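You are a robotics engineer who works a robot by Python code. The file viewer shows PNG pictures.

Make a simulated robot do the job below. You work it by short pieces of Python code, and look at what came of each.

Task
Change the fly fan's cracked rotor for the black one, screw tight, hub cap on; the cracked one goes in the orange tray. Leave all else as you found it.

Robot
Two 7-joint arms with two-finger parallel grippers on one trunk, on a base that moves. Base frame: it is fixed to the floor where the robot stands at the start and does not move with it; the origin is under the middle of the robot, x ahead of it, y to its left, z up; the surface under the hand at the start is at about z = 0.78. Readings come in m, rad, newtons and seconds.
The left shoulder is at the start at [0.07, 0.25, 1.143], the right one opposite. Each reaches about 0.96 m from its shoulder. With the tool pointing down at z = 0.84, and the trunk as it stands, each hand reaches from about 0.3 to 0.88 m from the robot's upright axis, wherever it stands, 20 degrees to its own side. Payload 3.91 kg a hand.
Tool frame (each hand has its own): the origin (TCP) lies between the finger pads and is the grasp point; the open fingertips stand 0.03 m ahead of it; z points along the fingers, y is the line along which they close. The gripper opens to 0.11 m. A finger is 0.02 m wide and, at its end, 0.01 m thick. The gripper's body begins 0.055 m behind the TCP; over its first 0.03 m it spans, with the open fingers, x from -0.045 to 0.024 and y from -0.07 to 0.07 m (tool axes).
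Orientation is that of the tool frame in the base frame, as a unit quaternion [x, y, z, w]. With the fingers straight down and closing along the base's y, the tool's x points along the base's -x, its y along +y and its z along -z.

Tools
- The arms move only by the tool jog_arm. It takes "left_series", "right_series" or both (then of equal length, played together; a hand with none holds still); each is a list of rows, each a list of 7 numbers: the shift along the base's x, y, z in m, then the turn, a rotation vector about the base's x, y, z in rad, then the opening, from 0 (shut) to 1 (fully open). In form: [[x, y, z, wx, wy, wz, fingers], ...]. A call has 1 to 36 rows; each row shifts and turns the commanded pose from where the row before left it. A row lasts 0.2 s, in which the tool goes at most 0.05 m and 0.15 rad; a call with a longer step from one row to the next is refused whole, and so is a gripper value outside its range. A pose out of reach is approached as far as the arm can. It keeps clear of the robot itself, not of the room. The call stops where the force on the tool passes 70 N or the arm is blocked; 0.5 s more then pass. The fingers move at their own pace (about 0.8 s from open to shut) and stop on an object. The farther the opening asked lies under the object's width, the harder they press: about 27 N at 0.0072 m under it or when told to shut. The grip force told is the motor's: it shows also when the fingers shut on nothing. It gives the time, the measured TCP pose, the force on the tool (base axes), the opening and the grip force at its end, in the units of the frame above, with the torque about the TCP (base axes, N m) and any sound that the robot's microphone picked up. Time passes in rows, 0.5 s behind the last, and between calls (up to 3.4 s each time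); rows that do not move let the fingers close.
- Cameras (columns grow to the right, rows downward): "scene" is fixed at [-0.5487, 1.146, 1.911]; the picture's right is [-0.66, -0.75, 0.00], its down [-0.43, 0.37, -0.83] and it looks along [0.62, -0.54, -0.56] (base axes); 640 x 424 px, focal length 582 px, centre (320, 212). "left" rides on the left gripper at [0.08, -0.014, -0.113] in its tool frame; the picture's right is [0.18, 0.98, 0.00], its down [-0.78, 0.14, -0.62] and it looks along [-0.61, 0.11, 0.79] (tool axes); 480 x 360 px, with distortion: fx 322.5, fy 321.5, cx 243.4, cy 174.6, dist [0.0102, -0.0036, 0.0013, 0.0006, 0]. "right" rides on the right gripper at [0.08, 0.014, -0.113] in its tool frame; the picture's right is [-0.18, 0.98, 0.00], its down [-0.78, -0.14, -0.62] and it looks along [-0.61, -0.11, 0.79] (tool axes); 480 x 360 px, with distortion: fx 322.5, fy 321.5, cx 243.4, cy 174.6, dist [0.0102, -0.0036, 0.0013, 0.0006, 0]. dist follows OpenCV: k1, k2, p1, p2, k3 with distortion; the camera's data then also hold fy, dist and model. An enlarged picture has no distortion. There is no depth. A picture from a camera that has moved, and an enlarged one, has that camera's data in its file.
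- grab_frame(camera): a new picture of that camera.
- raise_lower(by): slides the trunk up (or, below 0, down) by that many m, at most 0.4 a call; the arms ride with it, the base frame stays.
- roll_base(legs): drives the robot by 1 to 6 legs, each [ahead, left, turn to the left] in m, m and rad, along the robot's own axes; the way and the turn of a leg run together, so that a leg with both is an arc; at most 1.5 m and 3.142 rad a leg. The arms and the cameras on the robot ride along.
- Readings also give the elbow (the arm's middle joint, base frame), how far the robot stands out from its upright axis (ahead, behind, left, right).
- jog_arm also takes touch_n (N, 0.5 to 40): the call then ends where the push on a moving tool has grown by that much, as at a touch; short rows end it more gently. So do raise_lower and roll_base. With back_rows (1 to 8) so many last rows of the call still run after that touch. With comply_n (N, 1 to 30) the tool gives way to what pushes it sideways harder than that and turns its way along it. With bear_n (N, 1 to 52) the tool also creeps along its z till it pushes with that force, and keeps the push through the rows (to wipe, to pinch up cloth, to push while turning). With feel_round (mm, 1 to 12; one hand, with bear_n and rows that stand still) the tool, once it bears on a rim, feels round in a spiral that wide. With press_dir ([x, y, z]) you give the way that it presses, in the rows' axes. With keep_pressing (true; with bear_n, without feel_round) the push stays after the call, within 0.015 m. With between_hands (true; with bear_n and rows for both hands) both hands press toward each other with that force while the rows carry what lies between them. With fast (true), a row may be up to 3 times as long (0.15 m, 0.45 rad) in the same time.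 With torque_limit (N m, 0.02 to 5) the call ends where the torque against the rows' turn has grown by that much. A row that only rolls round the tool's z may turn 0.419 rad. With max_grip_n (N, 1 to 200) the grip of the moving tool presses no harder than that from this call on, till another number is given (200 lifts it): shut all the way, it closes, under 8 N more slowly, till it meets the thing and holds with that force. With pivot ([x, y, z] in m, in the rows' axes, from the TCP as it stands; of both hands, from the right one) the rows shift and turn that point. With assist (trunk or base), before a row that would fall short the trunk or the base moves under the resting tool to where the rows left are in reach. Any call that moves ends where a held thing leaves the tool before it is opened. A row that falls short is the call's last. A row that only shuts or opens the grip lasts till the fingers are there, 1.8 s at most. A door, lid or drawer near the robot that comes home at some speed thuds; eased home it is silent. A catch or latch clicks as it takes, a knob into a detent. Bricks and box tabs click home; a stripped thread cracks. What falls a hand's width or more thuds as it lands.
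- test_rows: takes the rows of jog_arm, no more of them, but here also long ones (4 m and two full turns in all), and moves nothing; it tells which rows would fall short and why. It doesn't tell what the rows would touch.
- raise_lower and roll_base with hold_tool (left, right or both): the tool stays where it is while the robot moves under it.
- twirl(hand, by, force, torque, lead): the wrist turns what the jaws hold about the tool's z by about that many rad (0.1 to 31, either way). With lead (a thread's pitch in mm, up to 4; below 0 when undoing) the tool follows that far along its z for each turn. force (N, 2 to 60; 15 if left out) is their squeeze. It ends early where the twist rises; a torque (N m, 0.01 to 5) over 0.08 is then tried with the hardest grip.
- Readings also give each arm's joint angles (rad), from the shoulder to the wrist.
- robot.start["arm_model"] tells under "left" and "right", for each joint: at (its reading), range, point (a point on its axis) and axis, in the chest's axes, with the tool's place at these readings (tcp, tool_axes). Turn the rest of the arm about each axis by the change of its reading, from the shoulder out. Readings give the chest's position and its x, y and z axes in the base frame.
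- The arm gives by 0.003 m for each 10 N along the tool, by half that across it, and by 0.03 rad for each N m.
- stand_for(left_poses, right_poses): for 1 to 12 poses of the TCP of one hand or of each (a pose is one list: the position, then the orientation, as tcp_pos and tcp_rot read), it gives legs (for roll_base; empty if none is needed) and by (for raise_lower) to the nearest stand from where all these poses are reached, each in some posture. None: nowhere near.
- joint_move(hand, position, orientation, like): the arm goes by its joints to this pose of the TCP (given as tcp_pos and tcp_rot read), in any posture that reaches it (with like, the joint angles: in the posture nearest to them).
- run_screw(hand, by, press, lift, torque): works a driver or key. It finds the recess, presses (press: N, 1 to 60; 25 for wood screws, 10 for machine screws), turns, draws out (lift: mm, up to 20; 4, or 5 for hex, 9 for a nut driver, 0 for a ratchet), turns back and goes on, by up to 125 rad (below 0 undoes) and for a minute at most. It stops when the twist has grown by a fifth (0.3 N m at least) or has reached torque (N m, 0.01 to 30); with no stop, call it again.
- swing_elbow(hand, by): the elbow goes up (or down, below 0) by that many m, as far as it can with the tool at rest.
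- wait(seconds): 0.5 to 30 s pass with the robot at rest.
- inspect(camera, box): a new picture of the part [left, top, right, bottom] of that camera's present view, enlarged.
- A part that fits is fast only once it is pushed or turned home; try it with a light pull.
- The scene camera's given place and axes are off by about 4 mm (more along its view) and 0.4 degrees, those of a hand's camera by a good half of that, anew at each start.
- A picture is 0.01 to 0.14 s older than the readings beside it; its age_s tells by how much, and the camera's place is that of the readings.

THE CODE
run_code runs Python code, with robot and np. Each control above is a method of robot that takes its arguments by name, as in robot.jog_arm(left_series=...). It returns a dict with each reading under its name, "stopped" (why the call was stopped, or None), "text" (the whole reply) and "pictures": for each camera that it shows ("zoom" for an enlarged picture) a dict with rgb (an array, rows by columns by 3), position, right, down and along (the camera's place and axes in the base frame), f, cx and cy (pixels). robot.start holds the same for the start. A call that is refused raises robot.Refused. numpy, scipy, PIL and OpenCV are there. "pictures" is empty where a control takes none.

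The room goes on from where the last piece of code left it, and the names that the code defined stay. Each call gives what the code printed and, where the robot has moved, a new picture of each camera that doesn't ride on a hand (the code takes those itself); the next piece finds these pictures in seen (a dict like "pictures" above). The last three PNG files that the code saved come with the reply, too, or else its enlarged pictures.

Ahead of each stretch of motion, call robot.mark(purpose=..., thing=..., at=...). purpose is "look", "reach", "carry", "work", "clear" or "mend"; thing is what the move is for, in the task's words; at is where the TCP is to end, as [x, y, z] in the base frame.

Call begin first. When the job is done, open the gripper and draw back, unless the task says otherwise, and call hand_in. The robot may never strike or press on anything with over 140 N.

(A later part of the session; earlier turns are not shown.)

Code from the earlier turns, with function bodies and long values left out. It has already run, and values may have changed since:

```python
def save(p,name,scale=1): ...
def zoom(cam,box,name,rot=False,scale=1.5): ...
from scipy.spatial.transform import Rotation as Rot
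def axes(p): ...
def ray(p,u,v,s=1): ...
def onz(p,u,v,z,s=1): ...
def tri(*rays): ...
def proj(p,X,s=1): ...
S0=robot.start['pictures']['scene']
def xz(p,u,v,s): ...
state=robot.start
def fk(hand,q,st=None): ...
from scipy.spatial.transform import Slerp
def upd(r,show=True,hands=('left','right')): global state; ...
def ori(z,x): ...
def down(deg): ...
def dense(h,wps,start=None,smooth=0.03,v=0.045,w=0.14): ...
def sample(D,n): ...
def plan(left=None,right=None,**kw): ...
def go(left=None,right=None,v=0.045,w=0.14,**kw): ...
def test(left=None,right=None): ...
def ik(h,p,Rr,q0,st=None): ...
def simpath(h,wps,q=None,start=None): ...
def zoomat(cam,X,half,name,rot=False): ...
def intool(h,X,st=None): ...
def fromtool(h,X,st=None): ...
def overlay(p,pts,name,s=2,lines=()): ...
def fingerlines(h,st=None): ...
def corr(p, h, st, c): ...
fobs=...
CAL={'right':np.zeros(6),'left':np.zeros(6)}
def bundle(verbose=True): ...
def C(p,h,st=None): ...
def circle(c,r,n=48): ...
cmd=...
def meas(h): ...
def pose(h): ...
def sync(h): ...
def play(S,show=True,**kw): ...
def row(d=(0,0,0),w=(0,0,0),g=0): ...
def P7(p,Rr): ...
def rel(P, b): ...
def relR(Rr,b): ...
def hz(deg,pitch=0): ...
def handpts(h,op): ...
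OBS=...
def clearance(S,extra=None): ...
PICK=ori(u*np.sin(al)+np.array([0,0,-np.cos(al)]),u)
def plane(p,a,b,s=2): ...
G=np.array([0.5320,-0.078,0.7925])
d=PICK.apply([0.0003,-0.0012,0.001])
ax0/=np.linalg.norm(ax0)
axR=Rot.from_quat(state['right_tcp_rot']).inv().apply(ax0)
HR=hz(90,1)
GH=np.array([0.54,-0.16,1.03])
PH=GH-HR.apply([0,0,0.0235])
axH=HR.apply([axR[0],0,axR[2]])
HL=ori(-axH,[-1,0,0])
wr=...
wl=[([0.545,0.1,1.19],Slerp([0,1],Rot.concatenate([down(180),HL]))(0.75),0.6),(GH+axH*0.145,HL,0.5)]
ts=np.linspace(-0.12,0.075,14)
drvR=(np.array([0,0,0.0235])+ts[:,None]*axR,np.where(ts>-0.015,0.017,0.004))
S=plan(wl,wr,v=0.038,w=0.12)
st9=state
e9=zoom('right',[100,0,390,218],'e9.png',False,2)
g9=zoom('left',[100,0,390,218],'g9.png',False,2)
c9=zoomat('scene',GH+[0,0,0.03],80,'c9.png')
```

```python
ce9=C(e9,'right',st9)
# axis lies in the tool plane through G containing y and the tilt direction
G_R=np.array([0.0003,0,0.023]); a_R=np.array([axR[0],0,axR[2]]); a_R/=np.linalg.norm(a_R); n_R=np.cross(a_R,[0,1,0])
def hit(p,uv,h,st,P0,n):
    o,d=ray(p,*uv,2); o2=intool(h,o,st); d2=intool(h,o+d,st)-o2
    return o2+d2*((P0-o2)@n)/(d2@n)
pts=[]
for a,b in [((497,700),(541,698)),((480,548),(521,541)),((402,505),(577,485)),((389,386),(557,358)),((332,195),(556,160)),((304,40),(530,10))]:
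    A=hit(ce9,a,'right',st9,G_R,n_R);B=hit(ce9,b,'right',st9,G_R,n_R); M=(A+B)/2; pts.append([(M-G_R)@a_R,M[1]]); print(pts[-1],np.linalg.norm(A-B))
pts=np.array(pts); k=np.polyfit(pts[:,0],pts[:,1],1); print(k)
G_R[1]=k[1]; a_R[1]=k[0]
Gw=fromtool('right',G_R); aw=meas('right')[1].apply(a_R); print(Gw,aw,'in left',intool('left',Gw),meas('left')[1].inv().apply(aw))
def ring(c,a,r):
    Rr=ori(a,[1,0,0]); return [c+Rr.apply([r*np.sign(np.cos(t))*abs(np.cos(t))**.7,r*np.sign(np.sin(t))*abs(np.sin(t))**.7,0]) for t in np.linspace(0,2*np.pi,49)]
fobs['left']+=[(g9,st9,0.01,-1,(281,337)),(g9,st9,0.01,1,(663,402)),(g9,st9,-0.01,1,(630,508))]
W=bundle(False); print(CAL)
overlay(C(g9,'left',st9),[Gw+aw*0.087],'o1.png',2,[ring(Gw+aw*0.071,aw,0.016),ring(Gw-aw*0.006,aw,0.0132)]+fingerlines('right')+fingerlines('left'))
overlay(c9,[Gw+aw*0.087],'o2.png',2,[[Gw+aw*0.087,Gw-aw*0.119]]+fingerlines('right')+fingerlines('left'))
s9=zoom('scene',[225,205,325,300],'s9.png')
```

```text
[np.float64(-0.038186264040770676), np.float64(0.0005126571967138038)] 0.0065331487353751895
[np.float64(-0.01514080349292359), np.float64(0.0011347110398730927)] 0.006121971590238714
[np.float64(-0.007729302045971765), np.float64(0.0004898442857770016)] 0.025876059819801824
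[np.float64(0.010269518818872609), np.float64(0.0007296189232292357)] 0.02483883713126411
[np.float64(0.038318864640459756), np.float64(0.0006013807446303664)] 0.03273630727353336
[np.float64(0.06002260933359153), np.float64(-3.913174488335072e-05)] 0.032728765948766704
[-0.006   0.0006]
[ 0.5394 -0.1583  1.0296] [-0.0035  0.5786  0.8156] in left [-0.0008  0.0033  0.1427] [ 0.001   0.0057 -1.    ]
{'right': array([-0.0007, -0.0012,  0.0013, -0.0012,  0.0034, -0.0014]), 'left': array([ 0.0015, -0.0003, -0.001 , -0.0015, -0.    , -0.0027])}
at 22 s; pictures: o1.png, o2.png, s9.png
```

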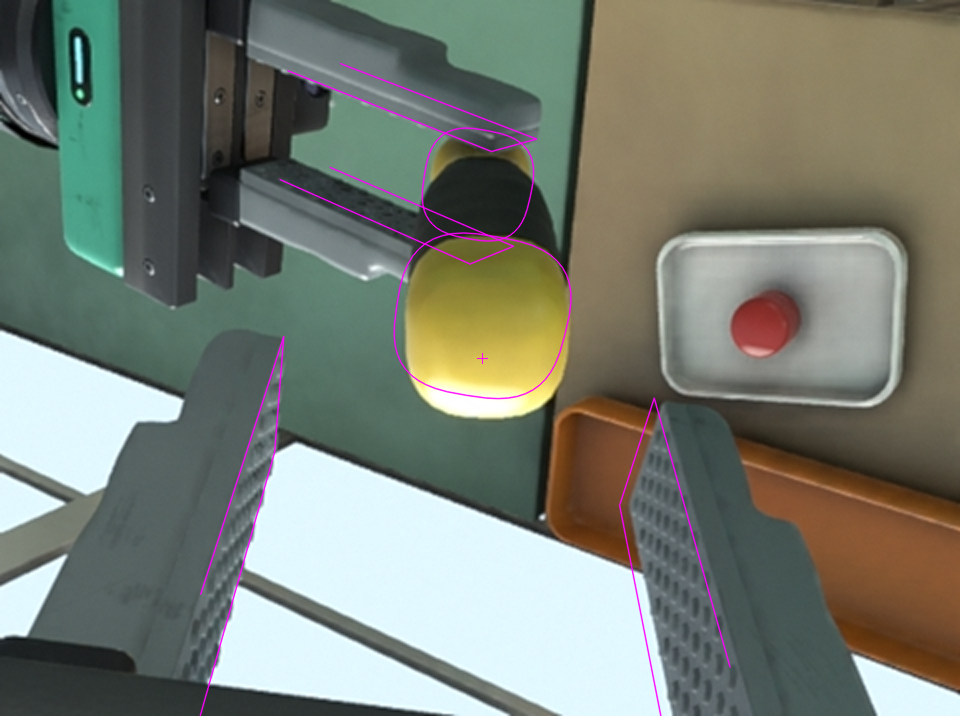

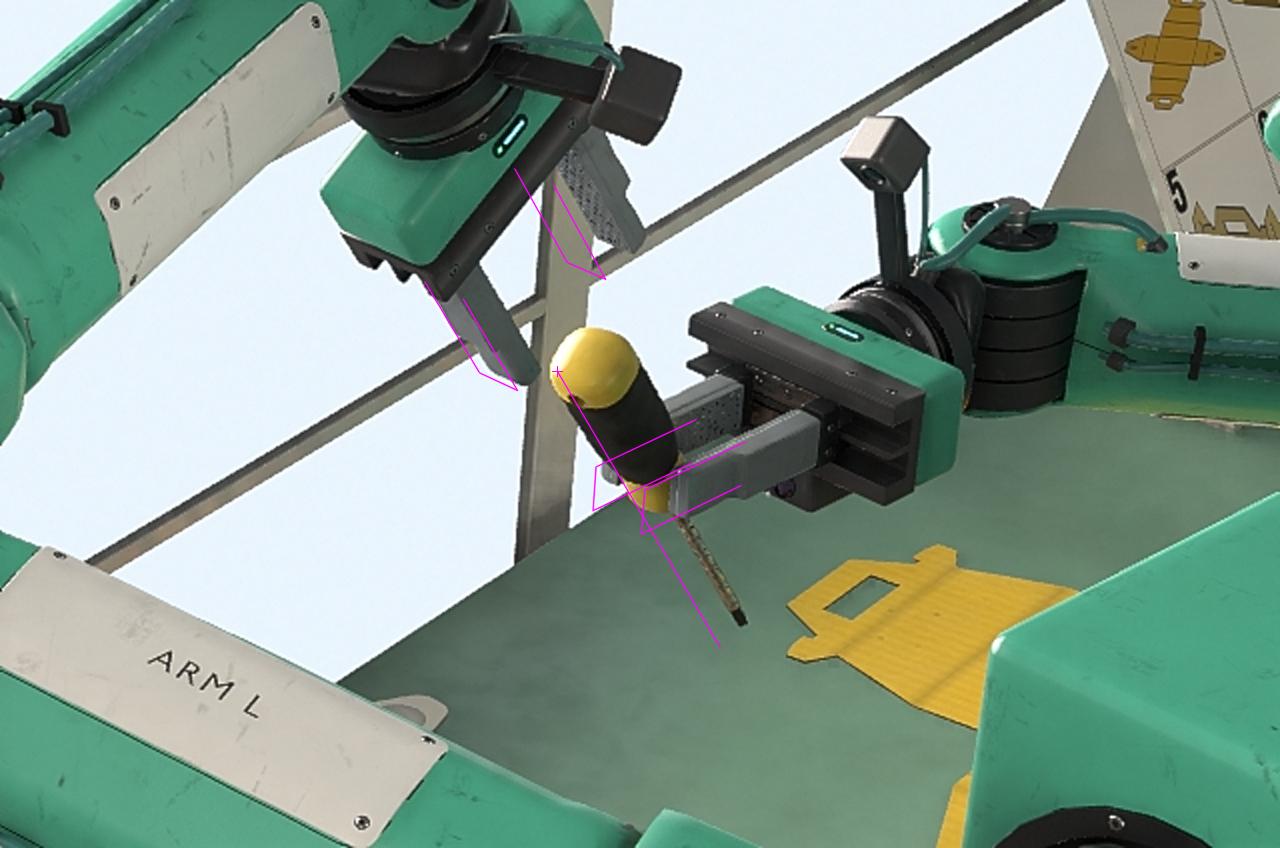

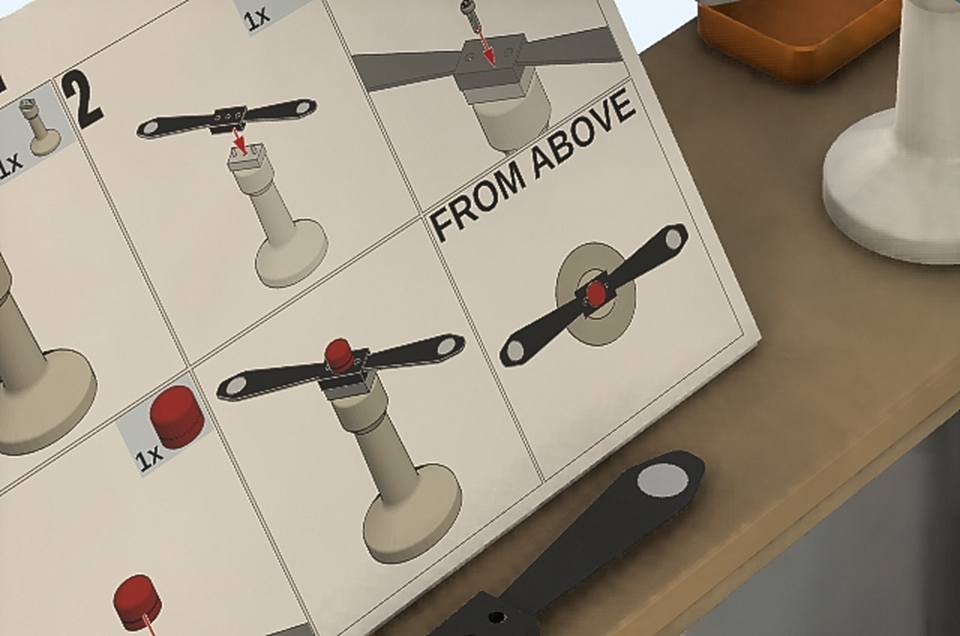

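```python
def aim(h,p,Rr=None,k=1.0):
    # command that should give this measured pose
    pm,Rm=meas(h); pc,Rc=cmd[h]
    return np.array(p)+k*(pc-pm), (None if Rr is None else Rot.from_rotvec(k*(Rc*Rm.inv()).as_rotvec())*Rr)
HL=ori(-aw,[-1,0,0]); PL=Gw+aw*0.054
robot.mark(purpose='reach',thing='screwdriver',at=list(map(float,PL)))
p_,R_=aim('left',PL,HL,0.6)
r=go(left=[(p_+aw*0.06,R_,0.45),(p_,R_,0.40)],v=0.025); st10=state
Gw=fromtool('right',G_R); aw=meas('right')[1].apply(a_R); print('in left',intool('left',Gw),meas('left')[1].inv().apply(aw))
e10=zoom('right',[100,0,390,218],'e10.png',False,2)
g10=zoom('left',[100,0,390,218],'g10.png',False,2)
overlay(C(e10,'right'),[],'o1.png',2,fingerlines('left')+[[fromtool('left',[0,0,0]),fromtool('left',[0,0,0.1])]])
overlay(C(g10,'left'),[],'o2.png',2,fingerlines('right')+[[fromtool('left',[0,0,0]),fromtool('left',[0,0,0.173])]])
```

```text
t 23.0 stopped: None
left [ 0.5395 -0.1268  1.0751] x [-1.  0. -0.] z [ 0.    -0.576 -0.817] F [0.3, -0.2, -0.3] M [0.06, 0.01, -0.01] op 0.0455 gf 0.1 q [1.682, 0.284, -1.473, 1.682, 1.791, -1.079, 1.391]
   left joints allow a turn about the tool's z of : [4.363, -2.269]
in left [-0.      0.0004  0.0553] [-0.0002  0.0023 -1.    ]
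at 23 s; pictures: scene, g10.png, o1.png, o2.png
```

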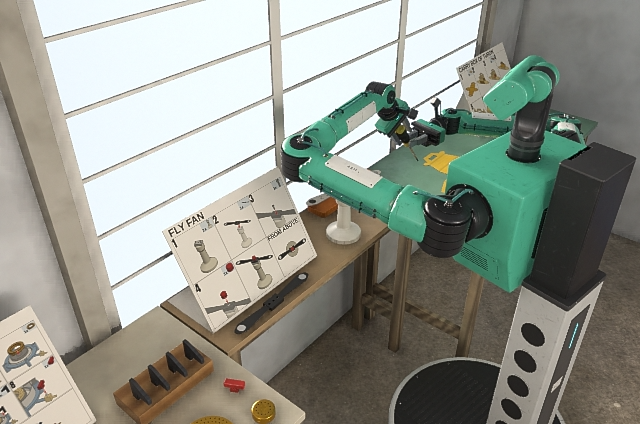

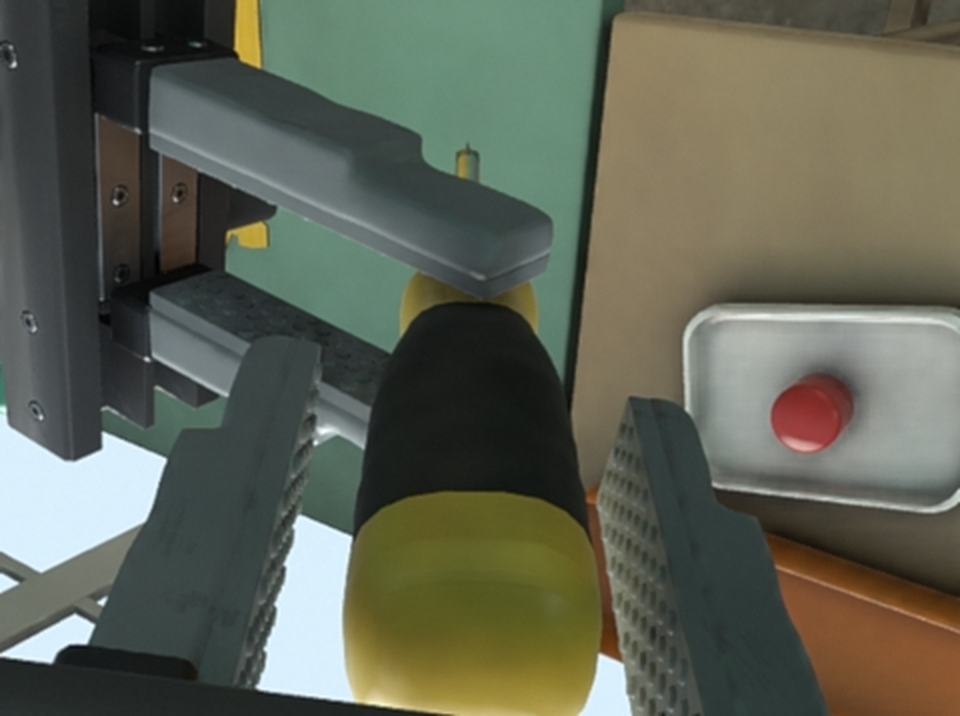

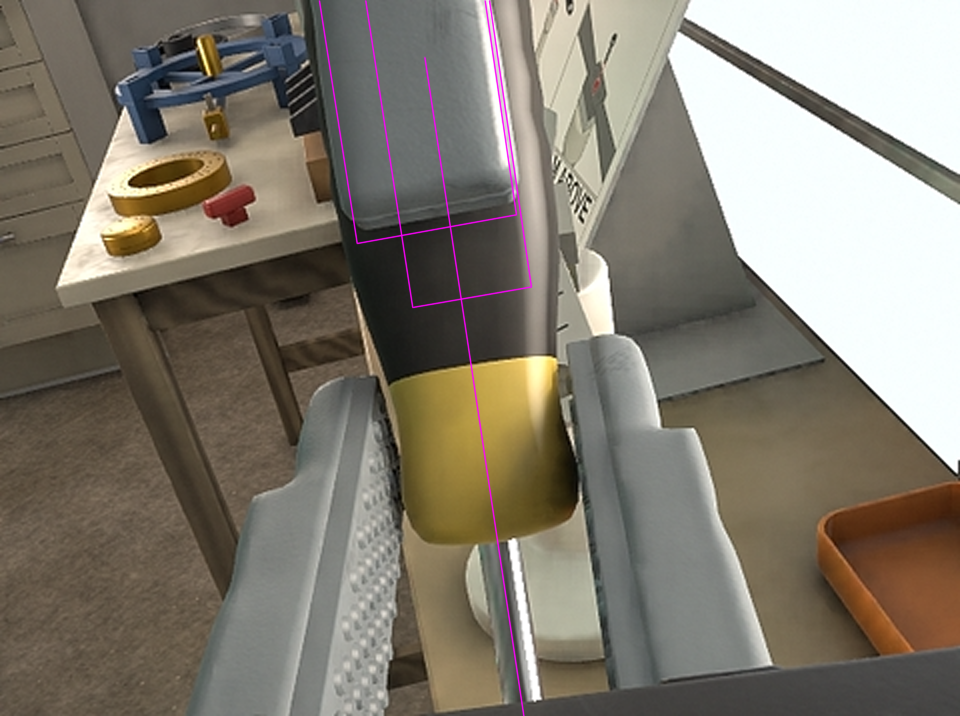

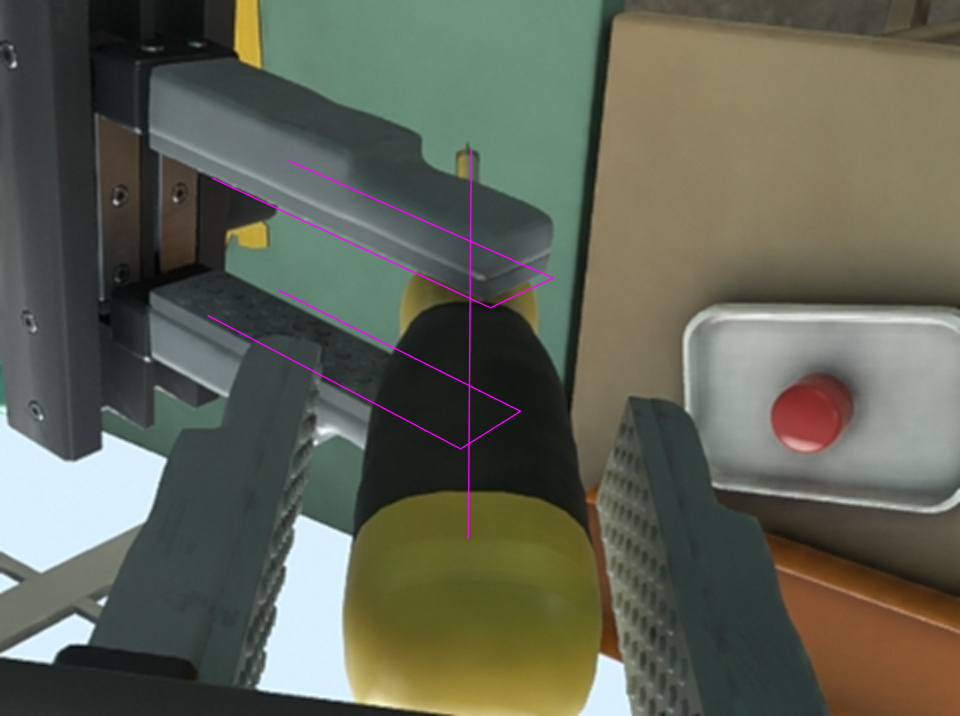

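```python
r=play({'left_series':[row(g=0)]}); upd(r,True,['right']); st11=state; hand_cmd=dict(cmd)
g11=zoom('left',[100,0,390,218],'g11.png',False,2)
b=(0,0.16,0.15)
wr=[(cmd['right'][0]+[0,-0.06,0.005],None,0.5),([0.46,-0.25,1.02],hz(55),0.65),([0.425,-0.17,0.96],hz(10),0.68)]
wl=[(cmd['left'][0]+[0,0.02,0.01],None,0),([0.535,-0.135,1.17],down(180-8.6),0)]
wr2=wr+[(rel([0.47,0.104,0.936],b),relR(hz(-1),b),None),(rel([0.535,0.104,0.936],b),None,None),(rel([0.47,0.104,0.94],b),None,None),(rel([0.47,0.08,1.02],b),relR(hz(55,30),b),None),(rel([0.55,0.104,1.03],b),relR(down(89),b),None)]
test(right=wr2); simpath('right',wr2); test(left=wl+[(rel([0.55,0.104,1.14],b),None,None)]); simpath('left',wl+[(rel([0.55,0.104,1.14],b),None,None)])
ts=np.linspace(-0.02,0.174,20); drvL=(np.array([[0,0,t] for t in ts]),np.where(ts<0.065,0.013,0.003))
S=plan(wl,wr)
for rw in S['right_series']: rw[6]=max(rw[6],0.5)
print(clearance(S,{'left':drvL}),len(S['left_series']))
```

```text
t 23.7 stopped: None
left [ 0.5395 -0.1278  1.0754] x [-1.     0.001 -0.003] z [ 0.001 -0.581 -0.814] F [-0.9, 0.9, 0.1] M [0.0, 0.01, -0.03] op 0.0287 gf 27.1 q [1.688, 0.288, -1.487, 1.686, 1.796, -1.063, 1.386]
   left_mean force : [-0.45, 0.96, -0.07]
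   right_mean force : [-0.08, -1.12, -0.69]
   left joints allow a turn about the tool's z of : [4.363, -2.269]
t 23.7 stopped: None
right [ 0.5394 -0.1818  1.0291] x [0.002 0.02  1.   ] z [ 0.006  1.    -0.02 ] F [1.5, -1.6, -0.8] M [0.11, 0.04, -0.04] op 0.0264 gf 26.8 q [0.948, 1.086, -1.066, 1.864, -0.328, 0.864, -1.525]
   left_mean force : [-0.45, 0.96, -0.07]
   right_mean force : [-0.08, -1.12, -0.69]
   left joints allow a turn about the tool's z of : [4.363, -2.269]
right hand would fall short: row 3, 4, 5, 7, 8 (row 3: joint 4, 7 at its end (1 is at the shoulder); short by 0.063 m and 0.454 rad; the last pose is in reach with the trunk moved by -0.15 m; with assist the robot looks for a place from which the rows are in reach)
0 [ 0.54   -0.2435  1.0354] q [ 0.93  1.16 -1.03  1.79 -0.27  1.01 -1.57] err 0.0 elbow [ 0.22 -0.61  1.05]
1 [ 0.46 -0.25  1.02] q [ 0.46  1.54 -0.86  2.33  0.76  0.3  -2.65] err 0.005 elbow [ 0.09 -0.65  1.12]
2 [ 0.425 -0.17   0.96 ] q [-0.38  0.15 -0.29  2.51 -0.3  -0.53 -2.86] err 0.249 elbow [-0.06 -0.31  0.77]
3 [ 0.4564 -0.1256  0.936 ] q [-0.43 -0.31 -0.42  2.37 -0.97 -0.5  -2.71] err 0.032 elbow [-0.07 -0.12  0.79]
4 [ 0.5206 -0.1353  0.936 ] q [-0.2  -0.23 -0.35  2.26 -0.87 -0.61 -2.69] err 0.0 elbow [ 0.01 -0.15  0.76]
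5 [ 0.4564 -0.1256  0.94  ] q [-0.38 -0.22 -0.46  2.38 -1.03 -0.6  -2.61] err 0.0 elbow [-0.06 -0.16  0.78]
6 [ 0.4528 -0.1493  1.02  ] q [ 0.43  0.77 -0.35  2.51  0.96 -1.25 -2.87] err 0.351 elbow [ 0.21 -0.53  0.89]
7 [ 0.5355 -0.1376  1.03  ] q [ 1.47  0.58 -1.23  1.98  1.57 -1.9  -3.  ] err 0.636 elbow [ 0.41 -0.46  1.11]
every row is in reach
0 [ 0.5403 -0.1057  1.0839] q [ 1.69  0.34 -1.47  1.7   1.82 -1.08  1.36] err 0.0 elbow [0.45 0.36 1.19]
1 [ 0.535 -0.135  1.17 ] q [ 1.99 -0.02 -1.55  1.29  1.97 -1.69  1.19] err 0.0 elbow [0.43 0.22 1.31]
2 [ 0.5355 -0.1376  1.14  ] q [ 1.95 -0.02 -1.57  1.33  1.94 -1.65  1.21] err 0.0 elbow [0.44 0.22 1.29]
{('left', 'blade'): (0.093, 12), ('left', 'fan'): (0.159, 0), ('left', 'sign'): (0.268, 1), ('right', 'blade'): (0.109, 12), ('right', 'fan'): (0.217, 12), ('right', 'sign'): (0.391, 12), 'hands': (0.021, 0)} 13
at 24 s; pictures: scene, g11.png
```

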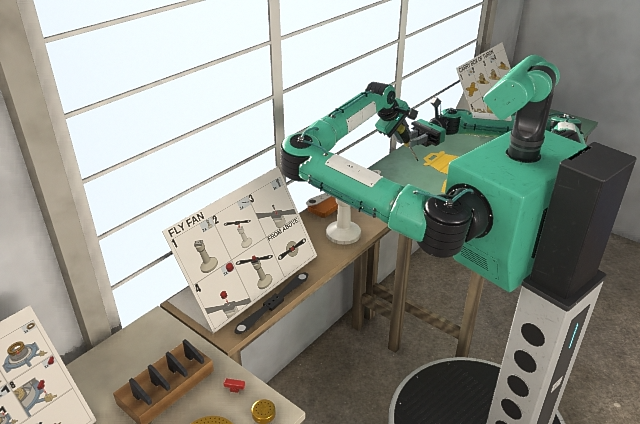

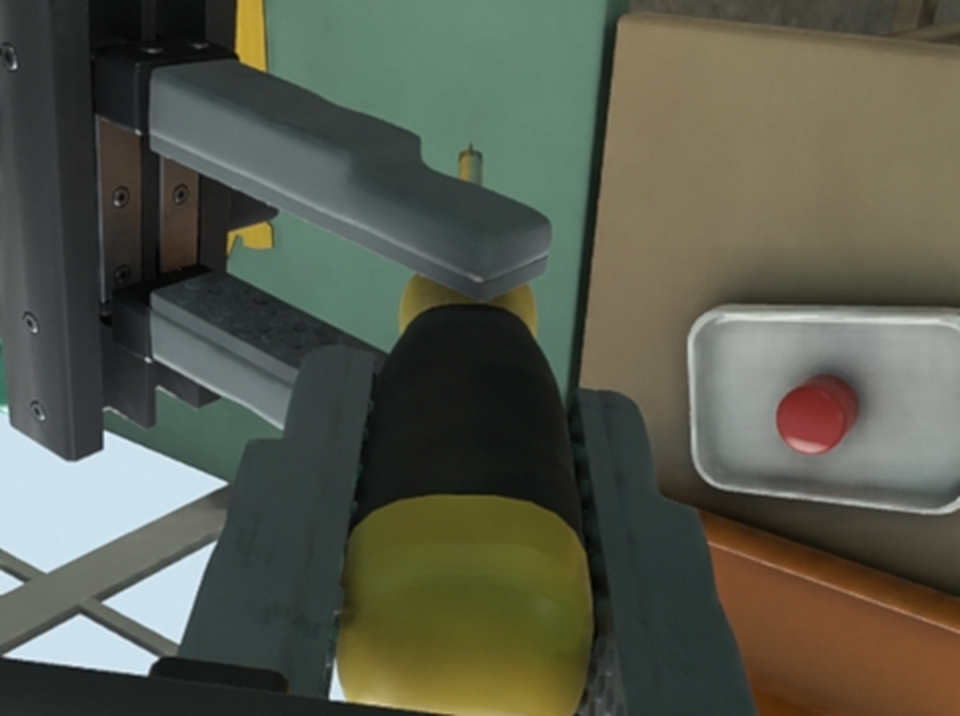

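```python
FAN=np.array([0.5494,0.1037,0.962])
for b in [(0,0.16,0.15),(0,0.19,0.0),(0,0,0)]:
  for hd,pt in [(50,0),(45,5),(35,10)]:
    Hh=hz(hd,pt); zz_=Hh.as_matrix()[:,2]; Ph=np.array([FAN[0],FAN[1],0.918])-0.015*zz_
    P,rad=handpts('right',0.07); X=Hh.apply(P)+Ph
    print('=====',b,hd,pt,'blade clear',(np.linalg.norm(X[:,None]-OBS['blade'][None],axis=2).min(1)-rad).min().round(3))
    w=[(cmd['right'][0]+[0,-0.05,0.0],None,0.5),(rel(Ph-0.07*zz_,b),relR(Hh,b),None),(rel(Ph,b),None,None),(rel(Ph-0.07*zz_,b),None,None),(rel([0.48,0.05,1.02],b),relR(hz(65,40),b),None),(rel([0.55,0.104,1.03],b),relR(down(89),b),None)]
    test(right=w); simpath('right',w)
```

```text
lbow [ 0.22 -0.61  1.04]
1 [ 0.4711 -0.194   0.918 ] q [-0.11  0.97 -0.42  2.31 -0.18 -0.11 -2.18] err 0.001 elbow [ 0.06 -0.58  0.91]
2 [ 0.5236 -0.1477  0.918 ] q [ 0.2   0.87 -0.66  2.2  -0.12 -0.21 -2.23] err 0.0 elbow [ 0.14 -0.55  0.88]
3 [ 0.4711 -0.194   0.918 ] q [-0.11  0.97 -0.41  2.31 -0.16 -0.11 -2.2 ] err 0.0 elbow [ 0.06 -0.58  0.91]
4 [ 0.4582 -0.1805  1.02  ] q [ 1.03  1.22 -0.98  2.42  1.36 -0.9  -2.95] err 0.002 elbow [ 0.21 -0.62  1.07]
5 [ 0.5355 -0.1376  1.03  ] q [ 1.47  0.58 -1.23  1.98  1.57 -1.9  -3.  ] err 0.636 elbow [ 0.41 -0.46  1.11]
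===== (0, 0.16, 0.15) 45 5 blade clear 0.009
right hand would fall short: row 6 (row 6: the arm would meet the other arm; short by 0.017 m and 0.192 rad; the last pose is in reach with the trunk moved by -0.15 m; with assist the robot looks for a place from which the rows are in reach)
0 [ 0.54   -0.2335  1.0304] q [ 0.93  1.15 -1.04  1.79 -0.28  0.99 -1.57] err 0.0 elbow [ 0.22 -0.61  1.04]
1 [ 0.4667 -0.188   0.9254] q [ 0.02  1.06 -0.58  2.39 -0.35 -0.36 -1.95] err 0.001 elbow [ 0.09 -0.6   0.94]
2 [ 0.5228 -0.1466  0.9193] q [ 0.31  0.92 -0.79  2.26 -0.22 -0.42 -2.07] err 0.001 elbow [ 0.16 -0.56  0.91]
3 [ 0.4667 -0.188   0.9254] q [ 0.02  1.06 -0.58  2.39 -0.34 -0.35 -1.96] err 0.001 elbow [ 0.09 -0.6   0.94]
4 [ 0.4582 -0.1805  1.02  ] q [ 1.06  1.23 -1.    2.42  1.37 -0.89 -2.95] err 0.002 elbow [ 0.21 -0.62  1.08]
5 [ 0.5355 -0.1376  1.03  ] q [ 1.47  0.58 -1.23  1.98  1.57 -1.9  -3.  ] err 0.636 elbow [ 0.41 -0.46  1.11]
===== (0, 0.16, 0.15) 35 10 blade clear 0.007
right hand would fall short: row 5, 6 (row 5: joint 4 at its end (1 is at the shoulder); short by 0.081 m and 0.681 rad; the last pose is in reach with the trunk moved by -0.15 m; with assist the robot looks for a place from which the rows are in reach)
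0 [ 0.54   -0.2335  1.0304] q [ 0.93  1.15 -1.04  1.79 -0.28  0.99 -1.57] err 0.0 elbow [ 0.22 -0.61  1.04]
1 [ 0.4598 -0.175   0.9328] q [ 0.37  1.1  -0.98  2.49 -0.41 -0.79 -1.81] err 0.001 elbow [ 0.15 -0.6   0.96]
2 [ 0.5216 -0.1443  0.9206] q [ 0.51  0.93 -1.03  2.33 -0.31 -0.78 -1.91] err 0.0 elbow [ 0.2  -0.56  0.93]
3 [ 0.4598 -0.175   0.9328] q [ 0.38  1.1  -0.99  2.49 -0.42 -0.79 -1.81] err 0.0 elbow [ 0.15 -0.6   0.96]
4 [ 0.4582 -0.1805  1.02  ] q [ 1.17  1.25 -1.13  2.42  1.37 -0.84 -2.94] err 0.048 elbow [ 0.21 -0.63  1.09]
5 [ 0.5355 -0.1376  1.03  ] q [ 1.47  0.58 -1.23  1.98  1.57 -1.9  -3.  ] err 0.636 elbow [ 0.41 -0.46  1.11]
===== (0, 0.19, 0.0) 50 0 blade clear 0.016
right hand would fall short: row 6 (row 6: the arm would meet the other arm; short by 0.045 m and 0.489 rad; the last pose is in reach with the trunk moved by -0.25 m; with assist the robot looks for a place from which the rows are in reach)
0 [ 0.54   -0.2335  1.0304] q [ 0.93  1.15 -1.04  1.79 -0.28  0.99 -1.57] err 0.0 elbow [ 0.22 -0.61  1.04]
1 [ 0.4948 -0.1514  0.918 ] q [ 0.23  1.   -0.73  2.22 -0.29 -0.05 -1.98] err 0.001 elbow [ 0.14 -0.58  0.92]
2 [ 0.5398 -0.0978  0.918 ] q [ 0.48  0.87 -0.94  2.11 -0.25 -0.14 -2.01] err 0.001 elbow [ 0.21 -0.55  0.91]
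3 [ 0.4948 -0.1514  0.918 ] q [ 0.23  1.   -0.73  2.22 -0.28 -0.05 -2.  ] err 0.001 elbow [ 0.14 -0.58  0.92]
4 [ 0.48 -0.14  1.02] q [ 2.1   1.04 -2.18  2.32  1.55 -0.43 -3.  ] err 0.045 elbow [ 0.26 -0.59  1.24]
5 [ 0.55  -0.086  1.03 ] q [ 1.55  0.46 -1.34  1.95  1.57 -1.82 -3.  ] err 0.898 elbow [ 0.44 -0.41  1.14]
===== (0, 0.19, 0.0) 45 5 blade clear 0.009
right hand would fall short: row 6 (row 6: the arm would meet the other arm; short by 0.045 m and 0.489 rad; the last pose is in reach with the trunk moved by -0.25 m; with assist the robot looks for a place from which the rows are in reach)
0 [ 0.54   -0.2335  1.0304] q [ 0.93  1.15 -1.04  1.79 -0.28  0.99 -1.57] err 0.0 elbow [ 0.22 -0.61  1.04]
1 [ 0.4895 -0.1462  0.9254] q [ 0.42  1.07 -0.95  2.3  -0.39 -0.29 -1.81] err 0.001 elbow [ 0.16 -0.6   0.96]
2 [ 0.5388 -0.0969  0.9193] q [ 0.62  0.91 -1.1   2.17 -0.29 -0.35 -1.9 ] err 0.001 elbow [ 0.23 -0.56  0.94]
3 [ 0.4895 -0.1462  0.9254] q [ 0.42  1.07 -0.95  2.3  -0.39 -0.29 -1.81] err 0.001 elbow [ 0.16 -0.6   0.96]
4 [ 0.48 -0.14  1.02] q [ 2.01  1.07 -2.08  2.32  1.53 -0.48 -3.  ] err 0.048 elbow [ 0.26 -0.6   1.22]
5 [ 0.55  -0.086  1.03 ] q [ 1.55  0.46 -1.34  1.95  1.57 -1.82 -3.  ] err 0.898 elbow [ 0.44 -0.41  1.14]
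===== (0, 0.19, 0.0) 35 10 blade clear 0.007
right hand would fall short: row 6 (row 6: the arm would meet the other arm; short by 0.046 m and 0.489 rad; the last pose is in reach with the trunk moved by -0.25 m; with assist the robot looks for a place from which the rows are in reach)
0 [ 0.54   -0.2335  1.0304] q [ 0.93  1.15 -1.04  1.79 -0.28  0.99 -1.57] err 0.0 elbow [ 0.22 -0.61  1.04]
1 [ 0.4808 -0.1343  0.9328] q [ 0.71  1.06 -1.28  2.41 -0.37 -0.7  -1.75] err 0.001 elbow [ 0.21 -0.59  0.99]
2 [ 0.5373 -0.0948  0.9206] q [ 0.8   0.89 -1.3   2.25 -0.3  -0.69 -1.8 ] err 0.0 elbow [ 0.26 -0.55  0.96]
3 [ 0.4808 -0.1343  0.9328] q [ 0.71  1.06 -1.28  2.41 -0.38 -0.7  -1.75] err 0.0 elbow [ 0.21 -0.59  0.99]
4 [ 0.48 -0.14  1.02] q [ 1.97  1.08 -2.03  2.32  1.52 -0.5  -3.  ] err 0.05 elbow [ 0.26 -0.6   1.21]
5 [ 0.55  -0.086  1.03 ] q [ 1.55  0.46 -1.34  1.95  1.57 -1.82 -3.  ] err 0.898 elbow [ 0.44 -0.41  1.14]
===== (0, 0, 0) 50 0 blade clear 0.016
right hand would fall short: row 5, 6 (row 5: the arm would meet the other arm; short by 0.004 m and 0.017 rad; the last pose is in reach with the trunk moved by 0.15 m; with assist the robot looks for a place from which the rows are in reach)
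0 [ 0.54   -0.2335  1.0304] q [ 0.93  1.15 -1.04  1.79 -0.28  0.99 -1.57] err 0.0 elbow [ 0.22 -0.61  1.04]
1 [0.4948 0.0386 0.918 ] q [ 0.71  0.62 -1.33  2.14 -0.54 -0.53 -1.79] err 0.0 elbow [ 0.29 -0.47  0.89]
2 [0.5398 0.0922 0.918 ] q [ 0.79  0.46 -1.34  1.97 -0.49 -0.52 -1.8 ] err 0.0 elbow [ 0.33 -0.41  0.89]
3 [0.4948 0.0386 0.918 ] q [ 0.71  0.62 -1.33  2.14 -0.54 -0.53 -1.79] err 0.0 elbow [ 0.29 -0.47  0.89]
4 [0.48 0.05 1.02] q [ 1.74  0.56 -1.75  2.19  1.04 -0.69 -2.34] err 0.001 elbow [ 0.42 -0.45  1.2 ]
5 [0.55  0.104 1.03 ] q [ 1.63  0.07 -1.45  1.61  1.57 -1.69 -3.  ] err 0.64 elbow [ 0.47 -0.26  1.17]
===== (0, 0, 0) 45 5 blade clear 0.009
right hand would fall short: row 6 (row 6: the arm would meet the other arm; short by 0.089 m and 0.977 rad; the last pose is in reach with the trunk moved by 0.15 m; with assist the robot looks for a place from which the rows are in reach)
0 [ 0.54   -0.2335  1.0304] q [ 0.93  1.15 -1.04  1.79 -0.28  0.99 -1.57] err 0.0 elbow [ 0.22 -0.61  1.04]
1 [0.4895 0.0438 0.9254] q [ 0.89  0.59 -1.5   2.2  -0.45 -0.79 -1.75] err 0.001 elbow [ 0.34 -0.46  0.93]
2 [0.5388 0.0931 0.9193] q [ 0.94  0.45 -1.49  2.01 -0.41 -0.74 -1.75] err 0.0 elbow [ 0.37 -0.41  0.93]
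3 [0.4895 0.0438 0.9254] q [ 0.89  0.59 -1.5   2.2  -0.45 -0.79 -1.75] err 0.0 elbow [ 0.34 -0.46  0.93]
4 [0.48 0.05 1.02] q [ 1.76  0.55 -1.77  2.19  1.04 -0.68 -2.33] err 0.001 elbow [ 0.41 -0.45  1.2 ]
5 [0.55  0.104 1.03 ] q [ 1.63  0.07 -1.45  1.61  1.57 -1.69 -3.  ] err 0.64 elbow [ 0.47 -0.26  1.17]
===== (0, 0, 0) 35 10 blade clear 0.007
right hand would fall short: row 6 (row 6: the arm would meet the other arm; short by 0.089 m and 0.977 rad; the last pose is in reach with the trunk moved by 0.15 m; with assist the robot looks for a place from which the rows are in reach)
0 [ 0.54   -0.2335  1.0304] q [ 0.93  1.15 -1.04  1.79 -0.28  0.99 -1.57] err 0.0 elbow [ 0.22 -0.61  1.04]
1 [0.4808 0.0557 0.9328] q [ 1.    0.48 -1.61  2.24 -0.35 -1.16 -1.74] err 0.001 elbow [ 0.38 -0.42  0.95]
2 [0.5373 0.0952 0.9206] q [ 1.04  0.38 -1.58  2.04 -0.31 -1.05 -1.72] err 0.0 elbow [ 0.4  -0.38  0.95]
3 [0.4808 0.0557 0.9328] q [ 1.    0.48 -1.61  2.24 -0.35 -1.16 -1.74] err 0.0 elbow [ 0.38 -0.42  0.95]
4 [0.48 0.05 1.02] q [ 1.67  0.57 -1.68  2.19  1.05 -0.75 -2.39] err 0.001 elbow [ 0.42 -0.45  1.17]
5 [0.55  0.104 1.03 ] q [ 1.63  0.07 -1.45  1.61  1.57 -1.69 -3.  ] err 0.64 elbow [ 0.47 -0.26  1.17]
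at 24 s; pictures: scene
```

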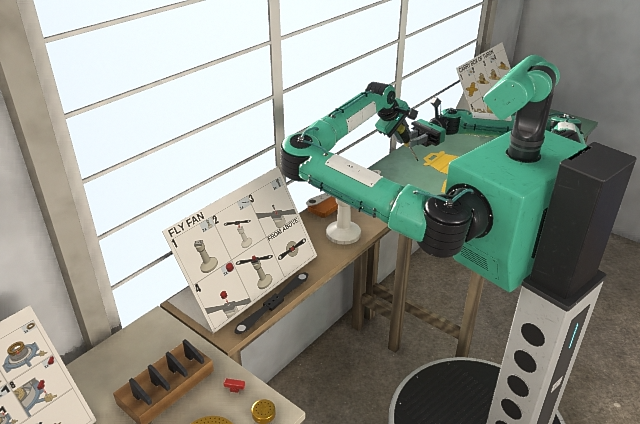

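```python
print('left table corner',onz(S0,305,413,0.78),'green far',onz(S0,598,122,0.78),'bench front',onz(S0,232,357,0.78),onz(C(e9,'right',st9),58,290,0.78,2))
b=(0,0.16,0.15)
Hh=hz(52,0); zh=Hh.as_matrix()[:,2]; Ph=np.array([FAN[0],FAN[1],0.918])-0.015*zh
wr=[(cmd['right'][0]+[-0.003,-0.05,0.0],None,0.5),(rel(Ph-0.095*zh+[-0.015,0,0],b),relR(Hh,b),0.68)]
wl=[(cmd['left'][0]+[0,0.02,0.01],None,0),([0.535,-0.137,1.17],down(180-8.6),0)]
S=plan(wl,wr)
for rw in S['right_series']: rw[6]=max(rw[6],0.5)
print(clearance(S,{'left':drvL}),len(S['left_series']))
print(robot.test_rows(**S)['text']); simpath('right',wr)
for f in np.linspace(0,1,6):
    Rb=Rot.from_rotvec([0,0,b[2]*f]); P,rad=handpts('right',0.075); X=Rb.apply(wr[-1][1].apply(P)+wr[-1][0])+[0,b[1]*f,0]
    print(f,{k:(np.linalg.norm(X[:,None]-O[None],axis=2).min(1)-rad).min().round(3) for k,O in OBS.items()})
```

```text
left table corner [0.1087 0.6199 0.78  ] green far [ 0.4259 -1.3412  0.78  ] bench front [0.3575 0.6524 0.78  ] [0.1193 0.6158 0.78  ]
{('left', 'blade'): (0.094, 7), ('left', 'fan'): (0.158, 0), ('left', 'sign'): (0.27, 0), ('right', 'blade'): (0.144, 0), ('right', 'fan'): (0.26, 7), ('right', 'sign'): (0.423, 7), 'hands': (0.025, 0)} 8
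every row is in reach
0 [ 0.537  -0.2335  1.0304] q [ 0.92  1.15 -1.04  1.8  -0.27  0.99 -1.57] err 0.0 elbow [ 0.22 -0.61  1.04]
1 [ 0.4401 -0.2111  0.918 ] q [-0.29  1.01 -0.27  2.35 -0.   -0.01 -2.36] err 0.002 elbow [ 0.03 -0.59  0.93]
0.0 {'blade': np.float64(0.152), 'fan': np.float64(0.26), 'sign': np.float64(0.423)}
0.2 {'blade': np.float64(0.12), 'fan': np.float64(0.217), 'sign': np.float64(0.379)}
0.4 {'blade': np.float64(0.092), 'fan': np.float64(0.176), 'sign': np.float64(0.337)}
0.6000000000000001 {'blade': np.float64(0.054), 'fan': np.float64(0.137), 'sign': np.float64(0.295)}
0.8 {'blade': np.float64(0.037), 'fan': np.float64(0.102), 'sign': np.float64(0.253)}
1.0 {'blade': np.float64(0.036), 'fan': np.float64(0.066), 'sign': np.float64(0.214)}
at 24 s; pictures: scene
```

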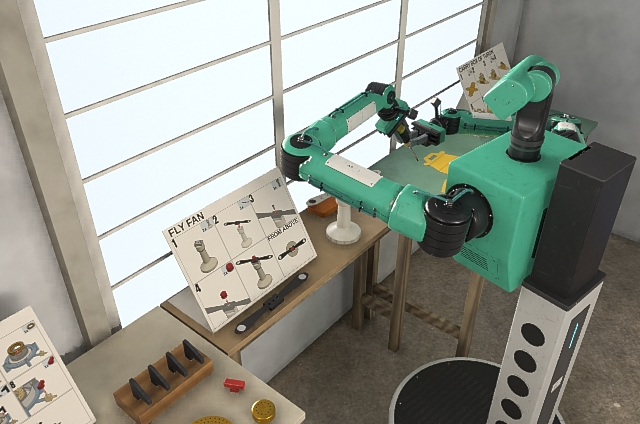

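```python
robot.mark(purpose='carry',thing='screwdriver',at=[0.549,0.104,1.15])
r=play({'right_series':[row(g=0.5)]},show=False)
S=plan(wl,wr,v=0.035,w=0.11)
for rw in S['right_series']: rw[6]=max(rw[6],0.5)
r=play(S); st12=state
g12=zoom('left',[100,0,390,218],'g12.png',False,2)
if not r['stopped']:
    r=upd(robot.roll_base(legs=[[0.012,0.16,0.15]])); print(r['robot x, y, heading'],r['right_elbow'],r['left_elbow']); sync('left'); sync('right'); st13=state
    g13=zoomat('left',FAN,50,'g13.png')
    R13=robot.grab_frame(camera='right')['pictures']['right']; save(R13,'r13.png',2)
```

```text
t 26.9 stopped: None
left [ 0.5336 -0.139   1.1732] x [-0.99   0.144  0.   ] z [ 0.  0. -1.] F [0.3, 0.2, -1.2] M [-0.01, 0.02, -0.01] op 0.0287 gf 26.9 q [2.0, -0.031, -1.545, 1.292, 1.981, -1.693, 1.208]
right [ 0.4398 -0.2101  0.9181] x [0.002 0.002 1.   ] z [ 0.733  0.681 -0.003] F [-0.7, -0.5, 0.3] M [0.01, -0.01, -0.02] op 0.0736 gf 0.1 q [-0.311, 0.998, -0.246, 2.363, 0.206, -0.028, -2.573]
   left joints allow a turn about the tool's z of : [4.189, -2.269]
   right joints allow a turn about the tool's z of : [6.283, -2.094]
t 28.9 stopped: None
left [0.5474 0.1028 1.172 ] x [-1.    -0.    -0.002] z [ 0.002 -0.002 -1.   ] F [-0.2, -0.4, -1.7] M [0.03, 0.0, 0.02] op 0.0287 gf 26.9 q [2.0, -0.03, -1.543, 1.293, 1.981, -1.691, 1.21]
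right [0.466  0.0205 0.9196] x [0.003 0.001 1.   ] z [ 0.626  0.78  -0.003] F [0.6, -0.1, -1.0] M [-0.01, -0.01, -0.02] op 0.0736 gf 0.0 q [-0.311, 1.0, -0.246, 2.363, 0.206, -0.026, -2.573]
[-0.002, 0.1654, 0.152] [0.1074, -0.4085, 0.9297] [0.3949, 0.441, 1.311]
at 29 s; pictures: scene, g12.png, g13.png, r13.png
```

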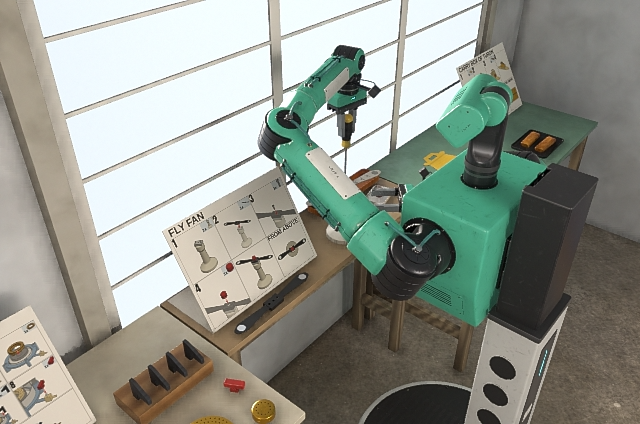

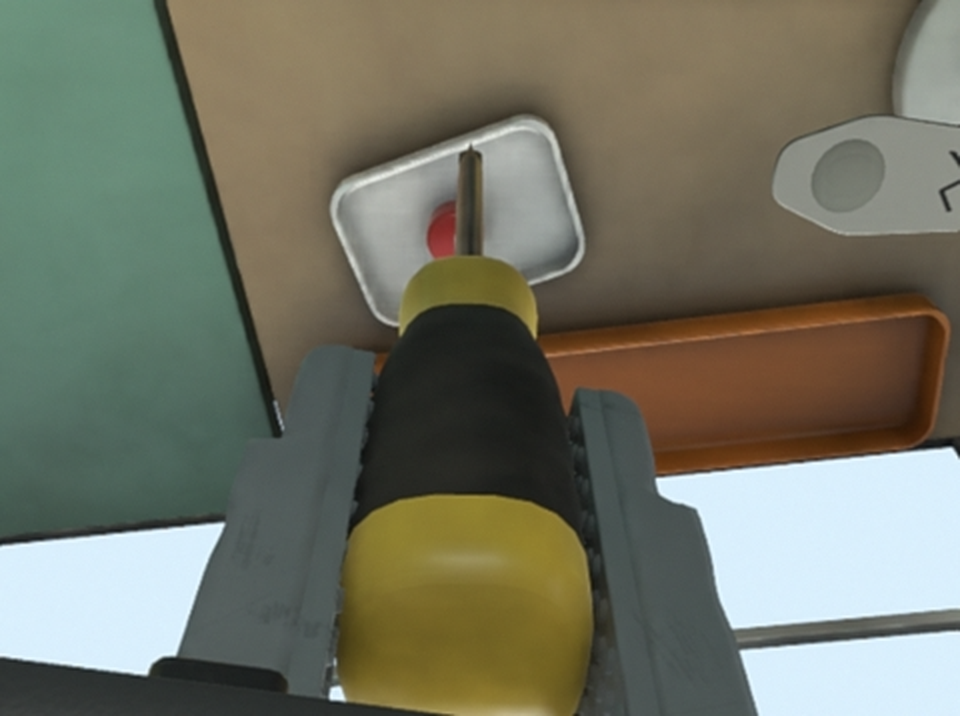

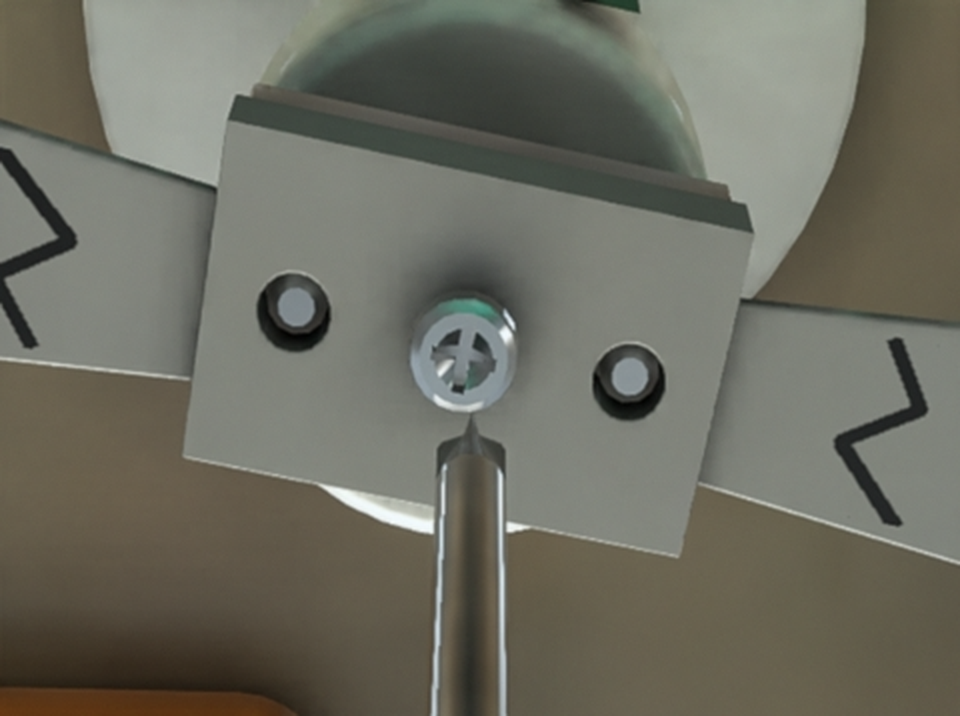

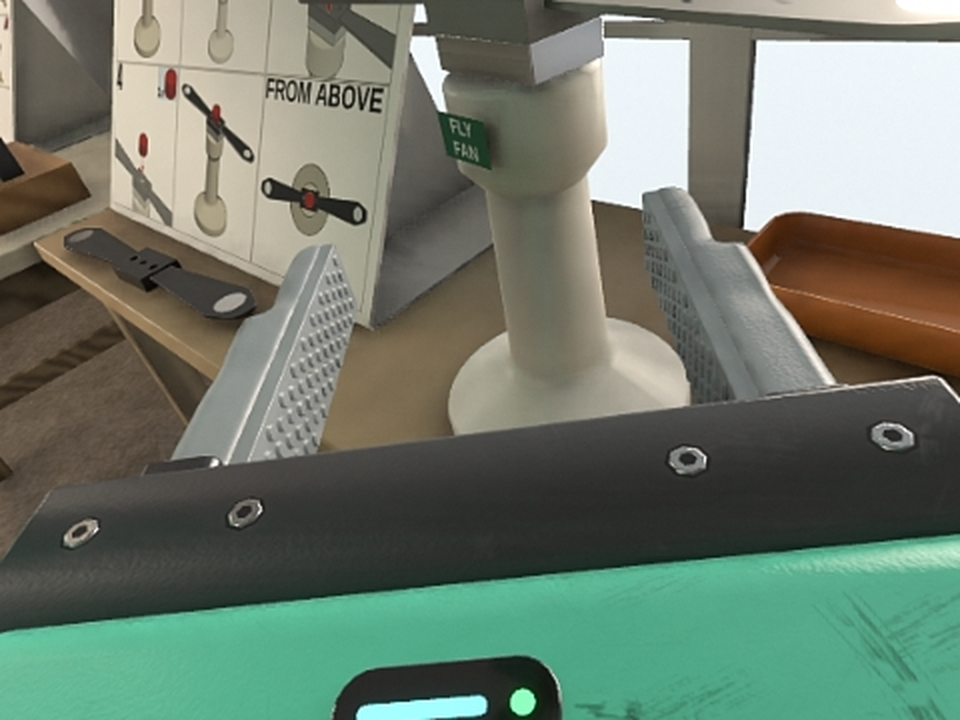

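```python
cg=C(g13,'left',st13)
for n,uv in [('nr',(229,121)),('nl',(753,235)),('fl',(678,557)),('fr',(184,458)),('hR',(294,312)),('hL',(629,381))]:
    print(n,onz(cg,*uv,0.962,2),W[n])
print('screw',onz(cg,464,360,0.966,2))
o,d=ray(cg,472,413,2); o2=intool('left',o); d2=intool('left',o+d)-o2; print('tip',o2+d2*(0.174-o2[2])/d2[2])
h13=zoom('right',[180,0,340,120],'h13.png',False,2)
k13=zoom('right',[20,95,140,185],'k13.png',False,2)
overlay(C(h13,'right'),[W['nr']-[0,0,0.012],W['nl']-[0,0,0.012],W['fr']-[0,0,0.012]],'o1.png',2,[circle([FAN[0],FAN[1],z],0.026) for z in (0.932,0.905)])
```

```text
nr [0.5337 0.0773 0.962 ] [0.5327 0.0775 0.9632]
nl [0.5345 0.129  0.962 ] [0.5335 0.1298 0.9627]
fl [0.5662 0.1287 0.962 ] [0.566  0.13   0.9614]
fr [0.5656 0.0769 0.962 ] [0.565  0.0774 0.9624]
hR [0.5497 0.0859 0.962 ] [0.549  0.0866 0.962 ]
hL [0.55  0.12  0.962] [0.548  0.1205 0.9656]
screw [0.55   0.1032 0.966 ]
tip [0.0019 0.0009 0.174 ]
at 29 s; pictures: h13.png, k13.png, o1.png
```

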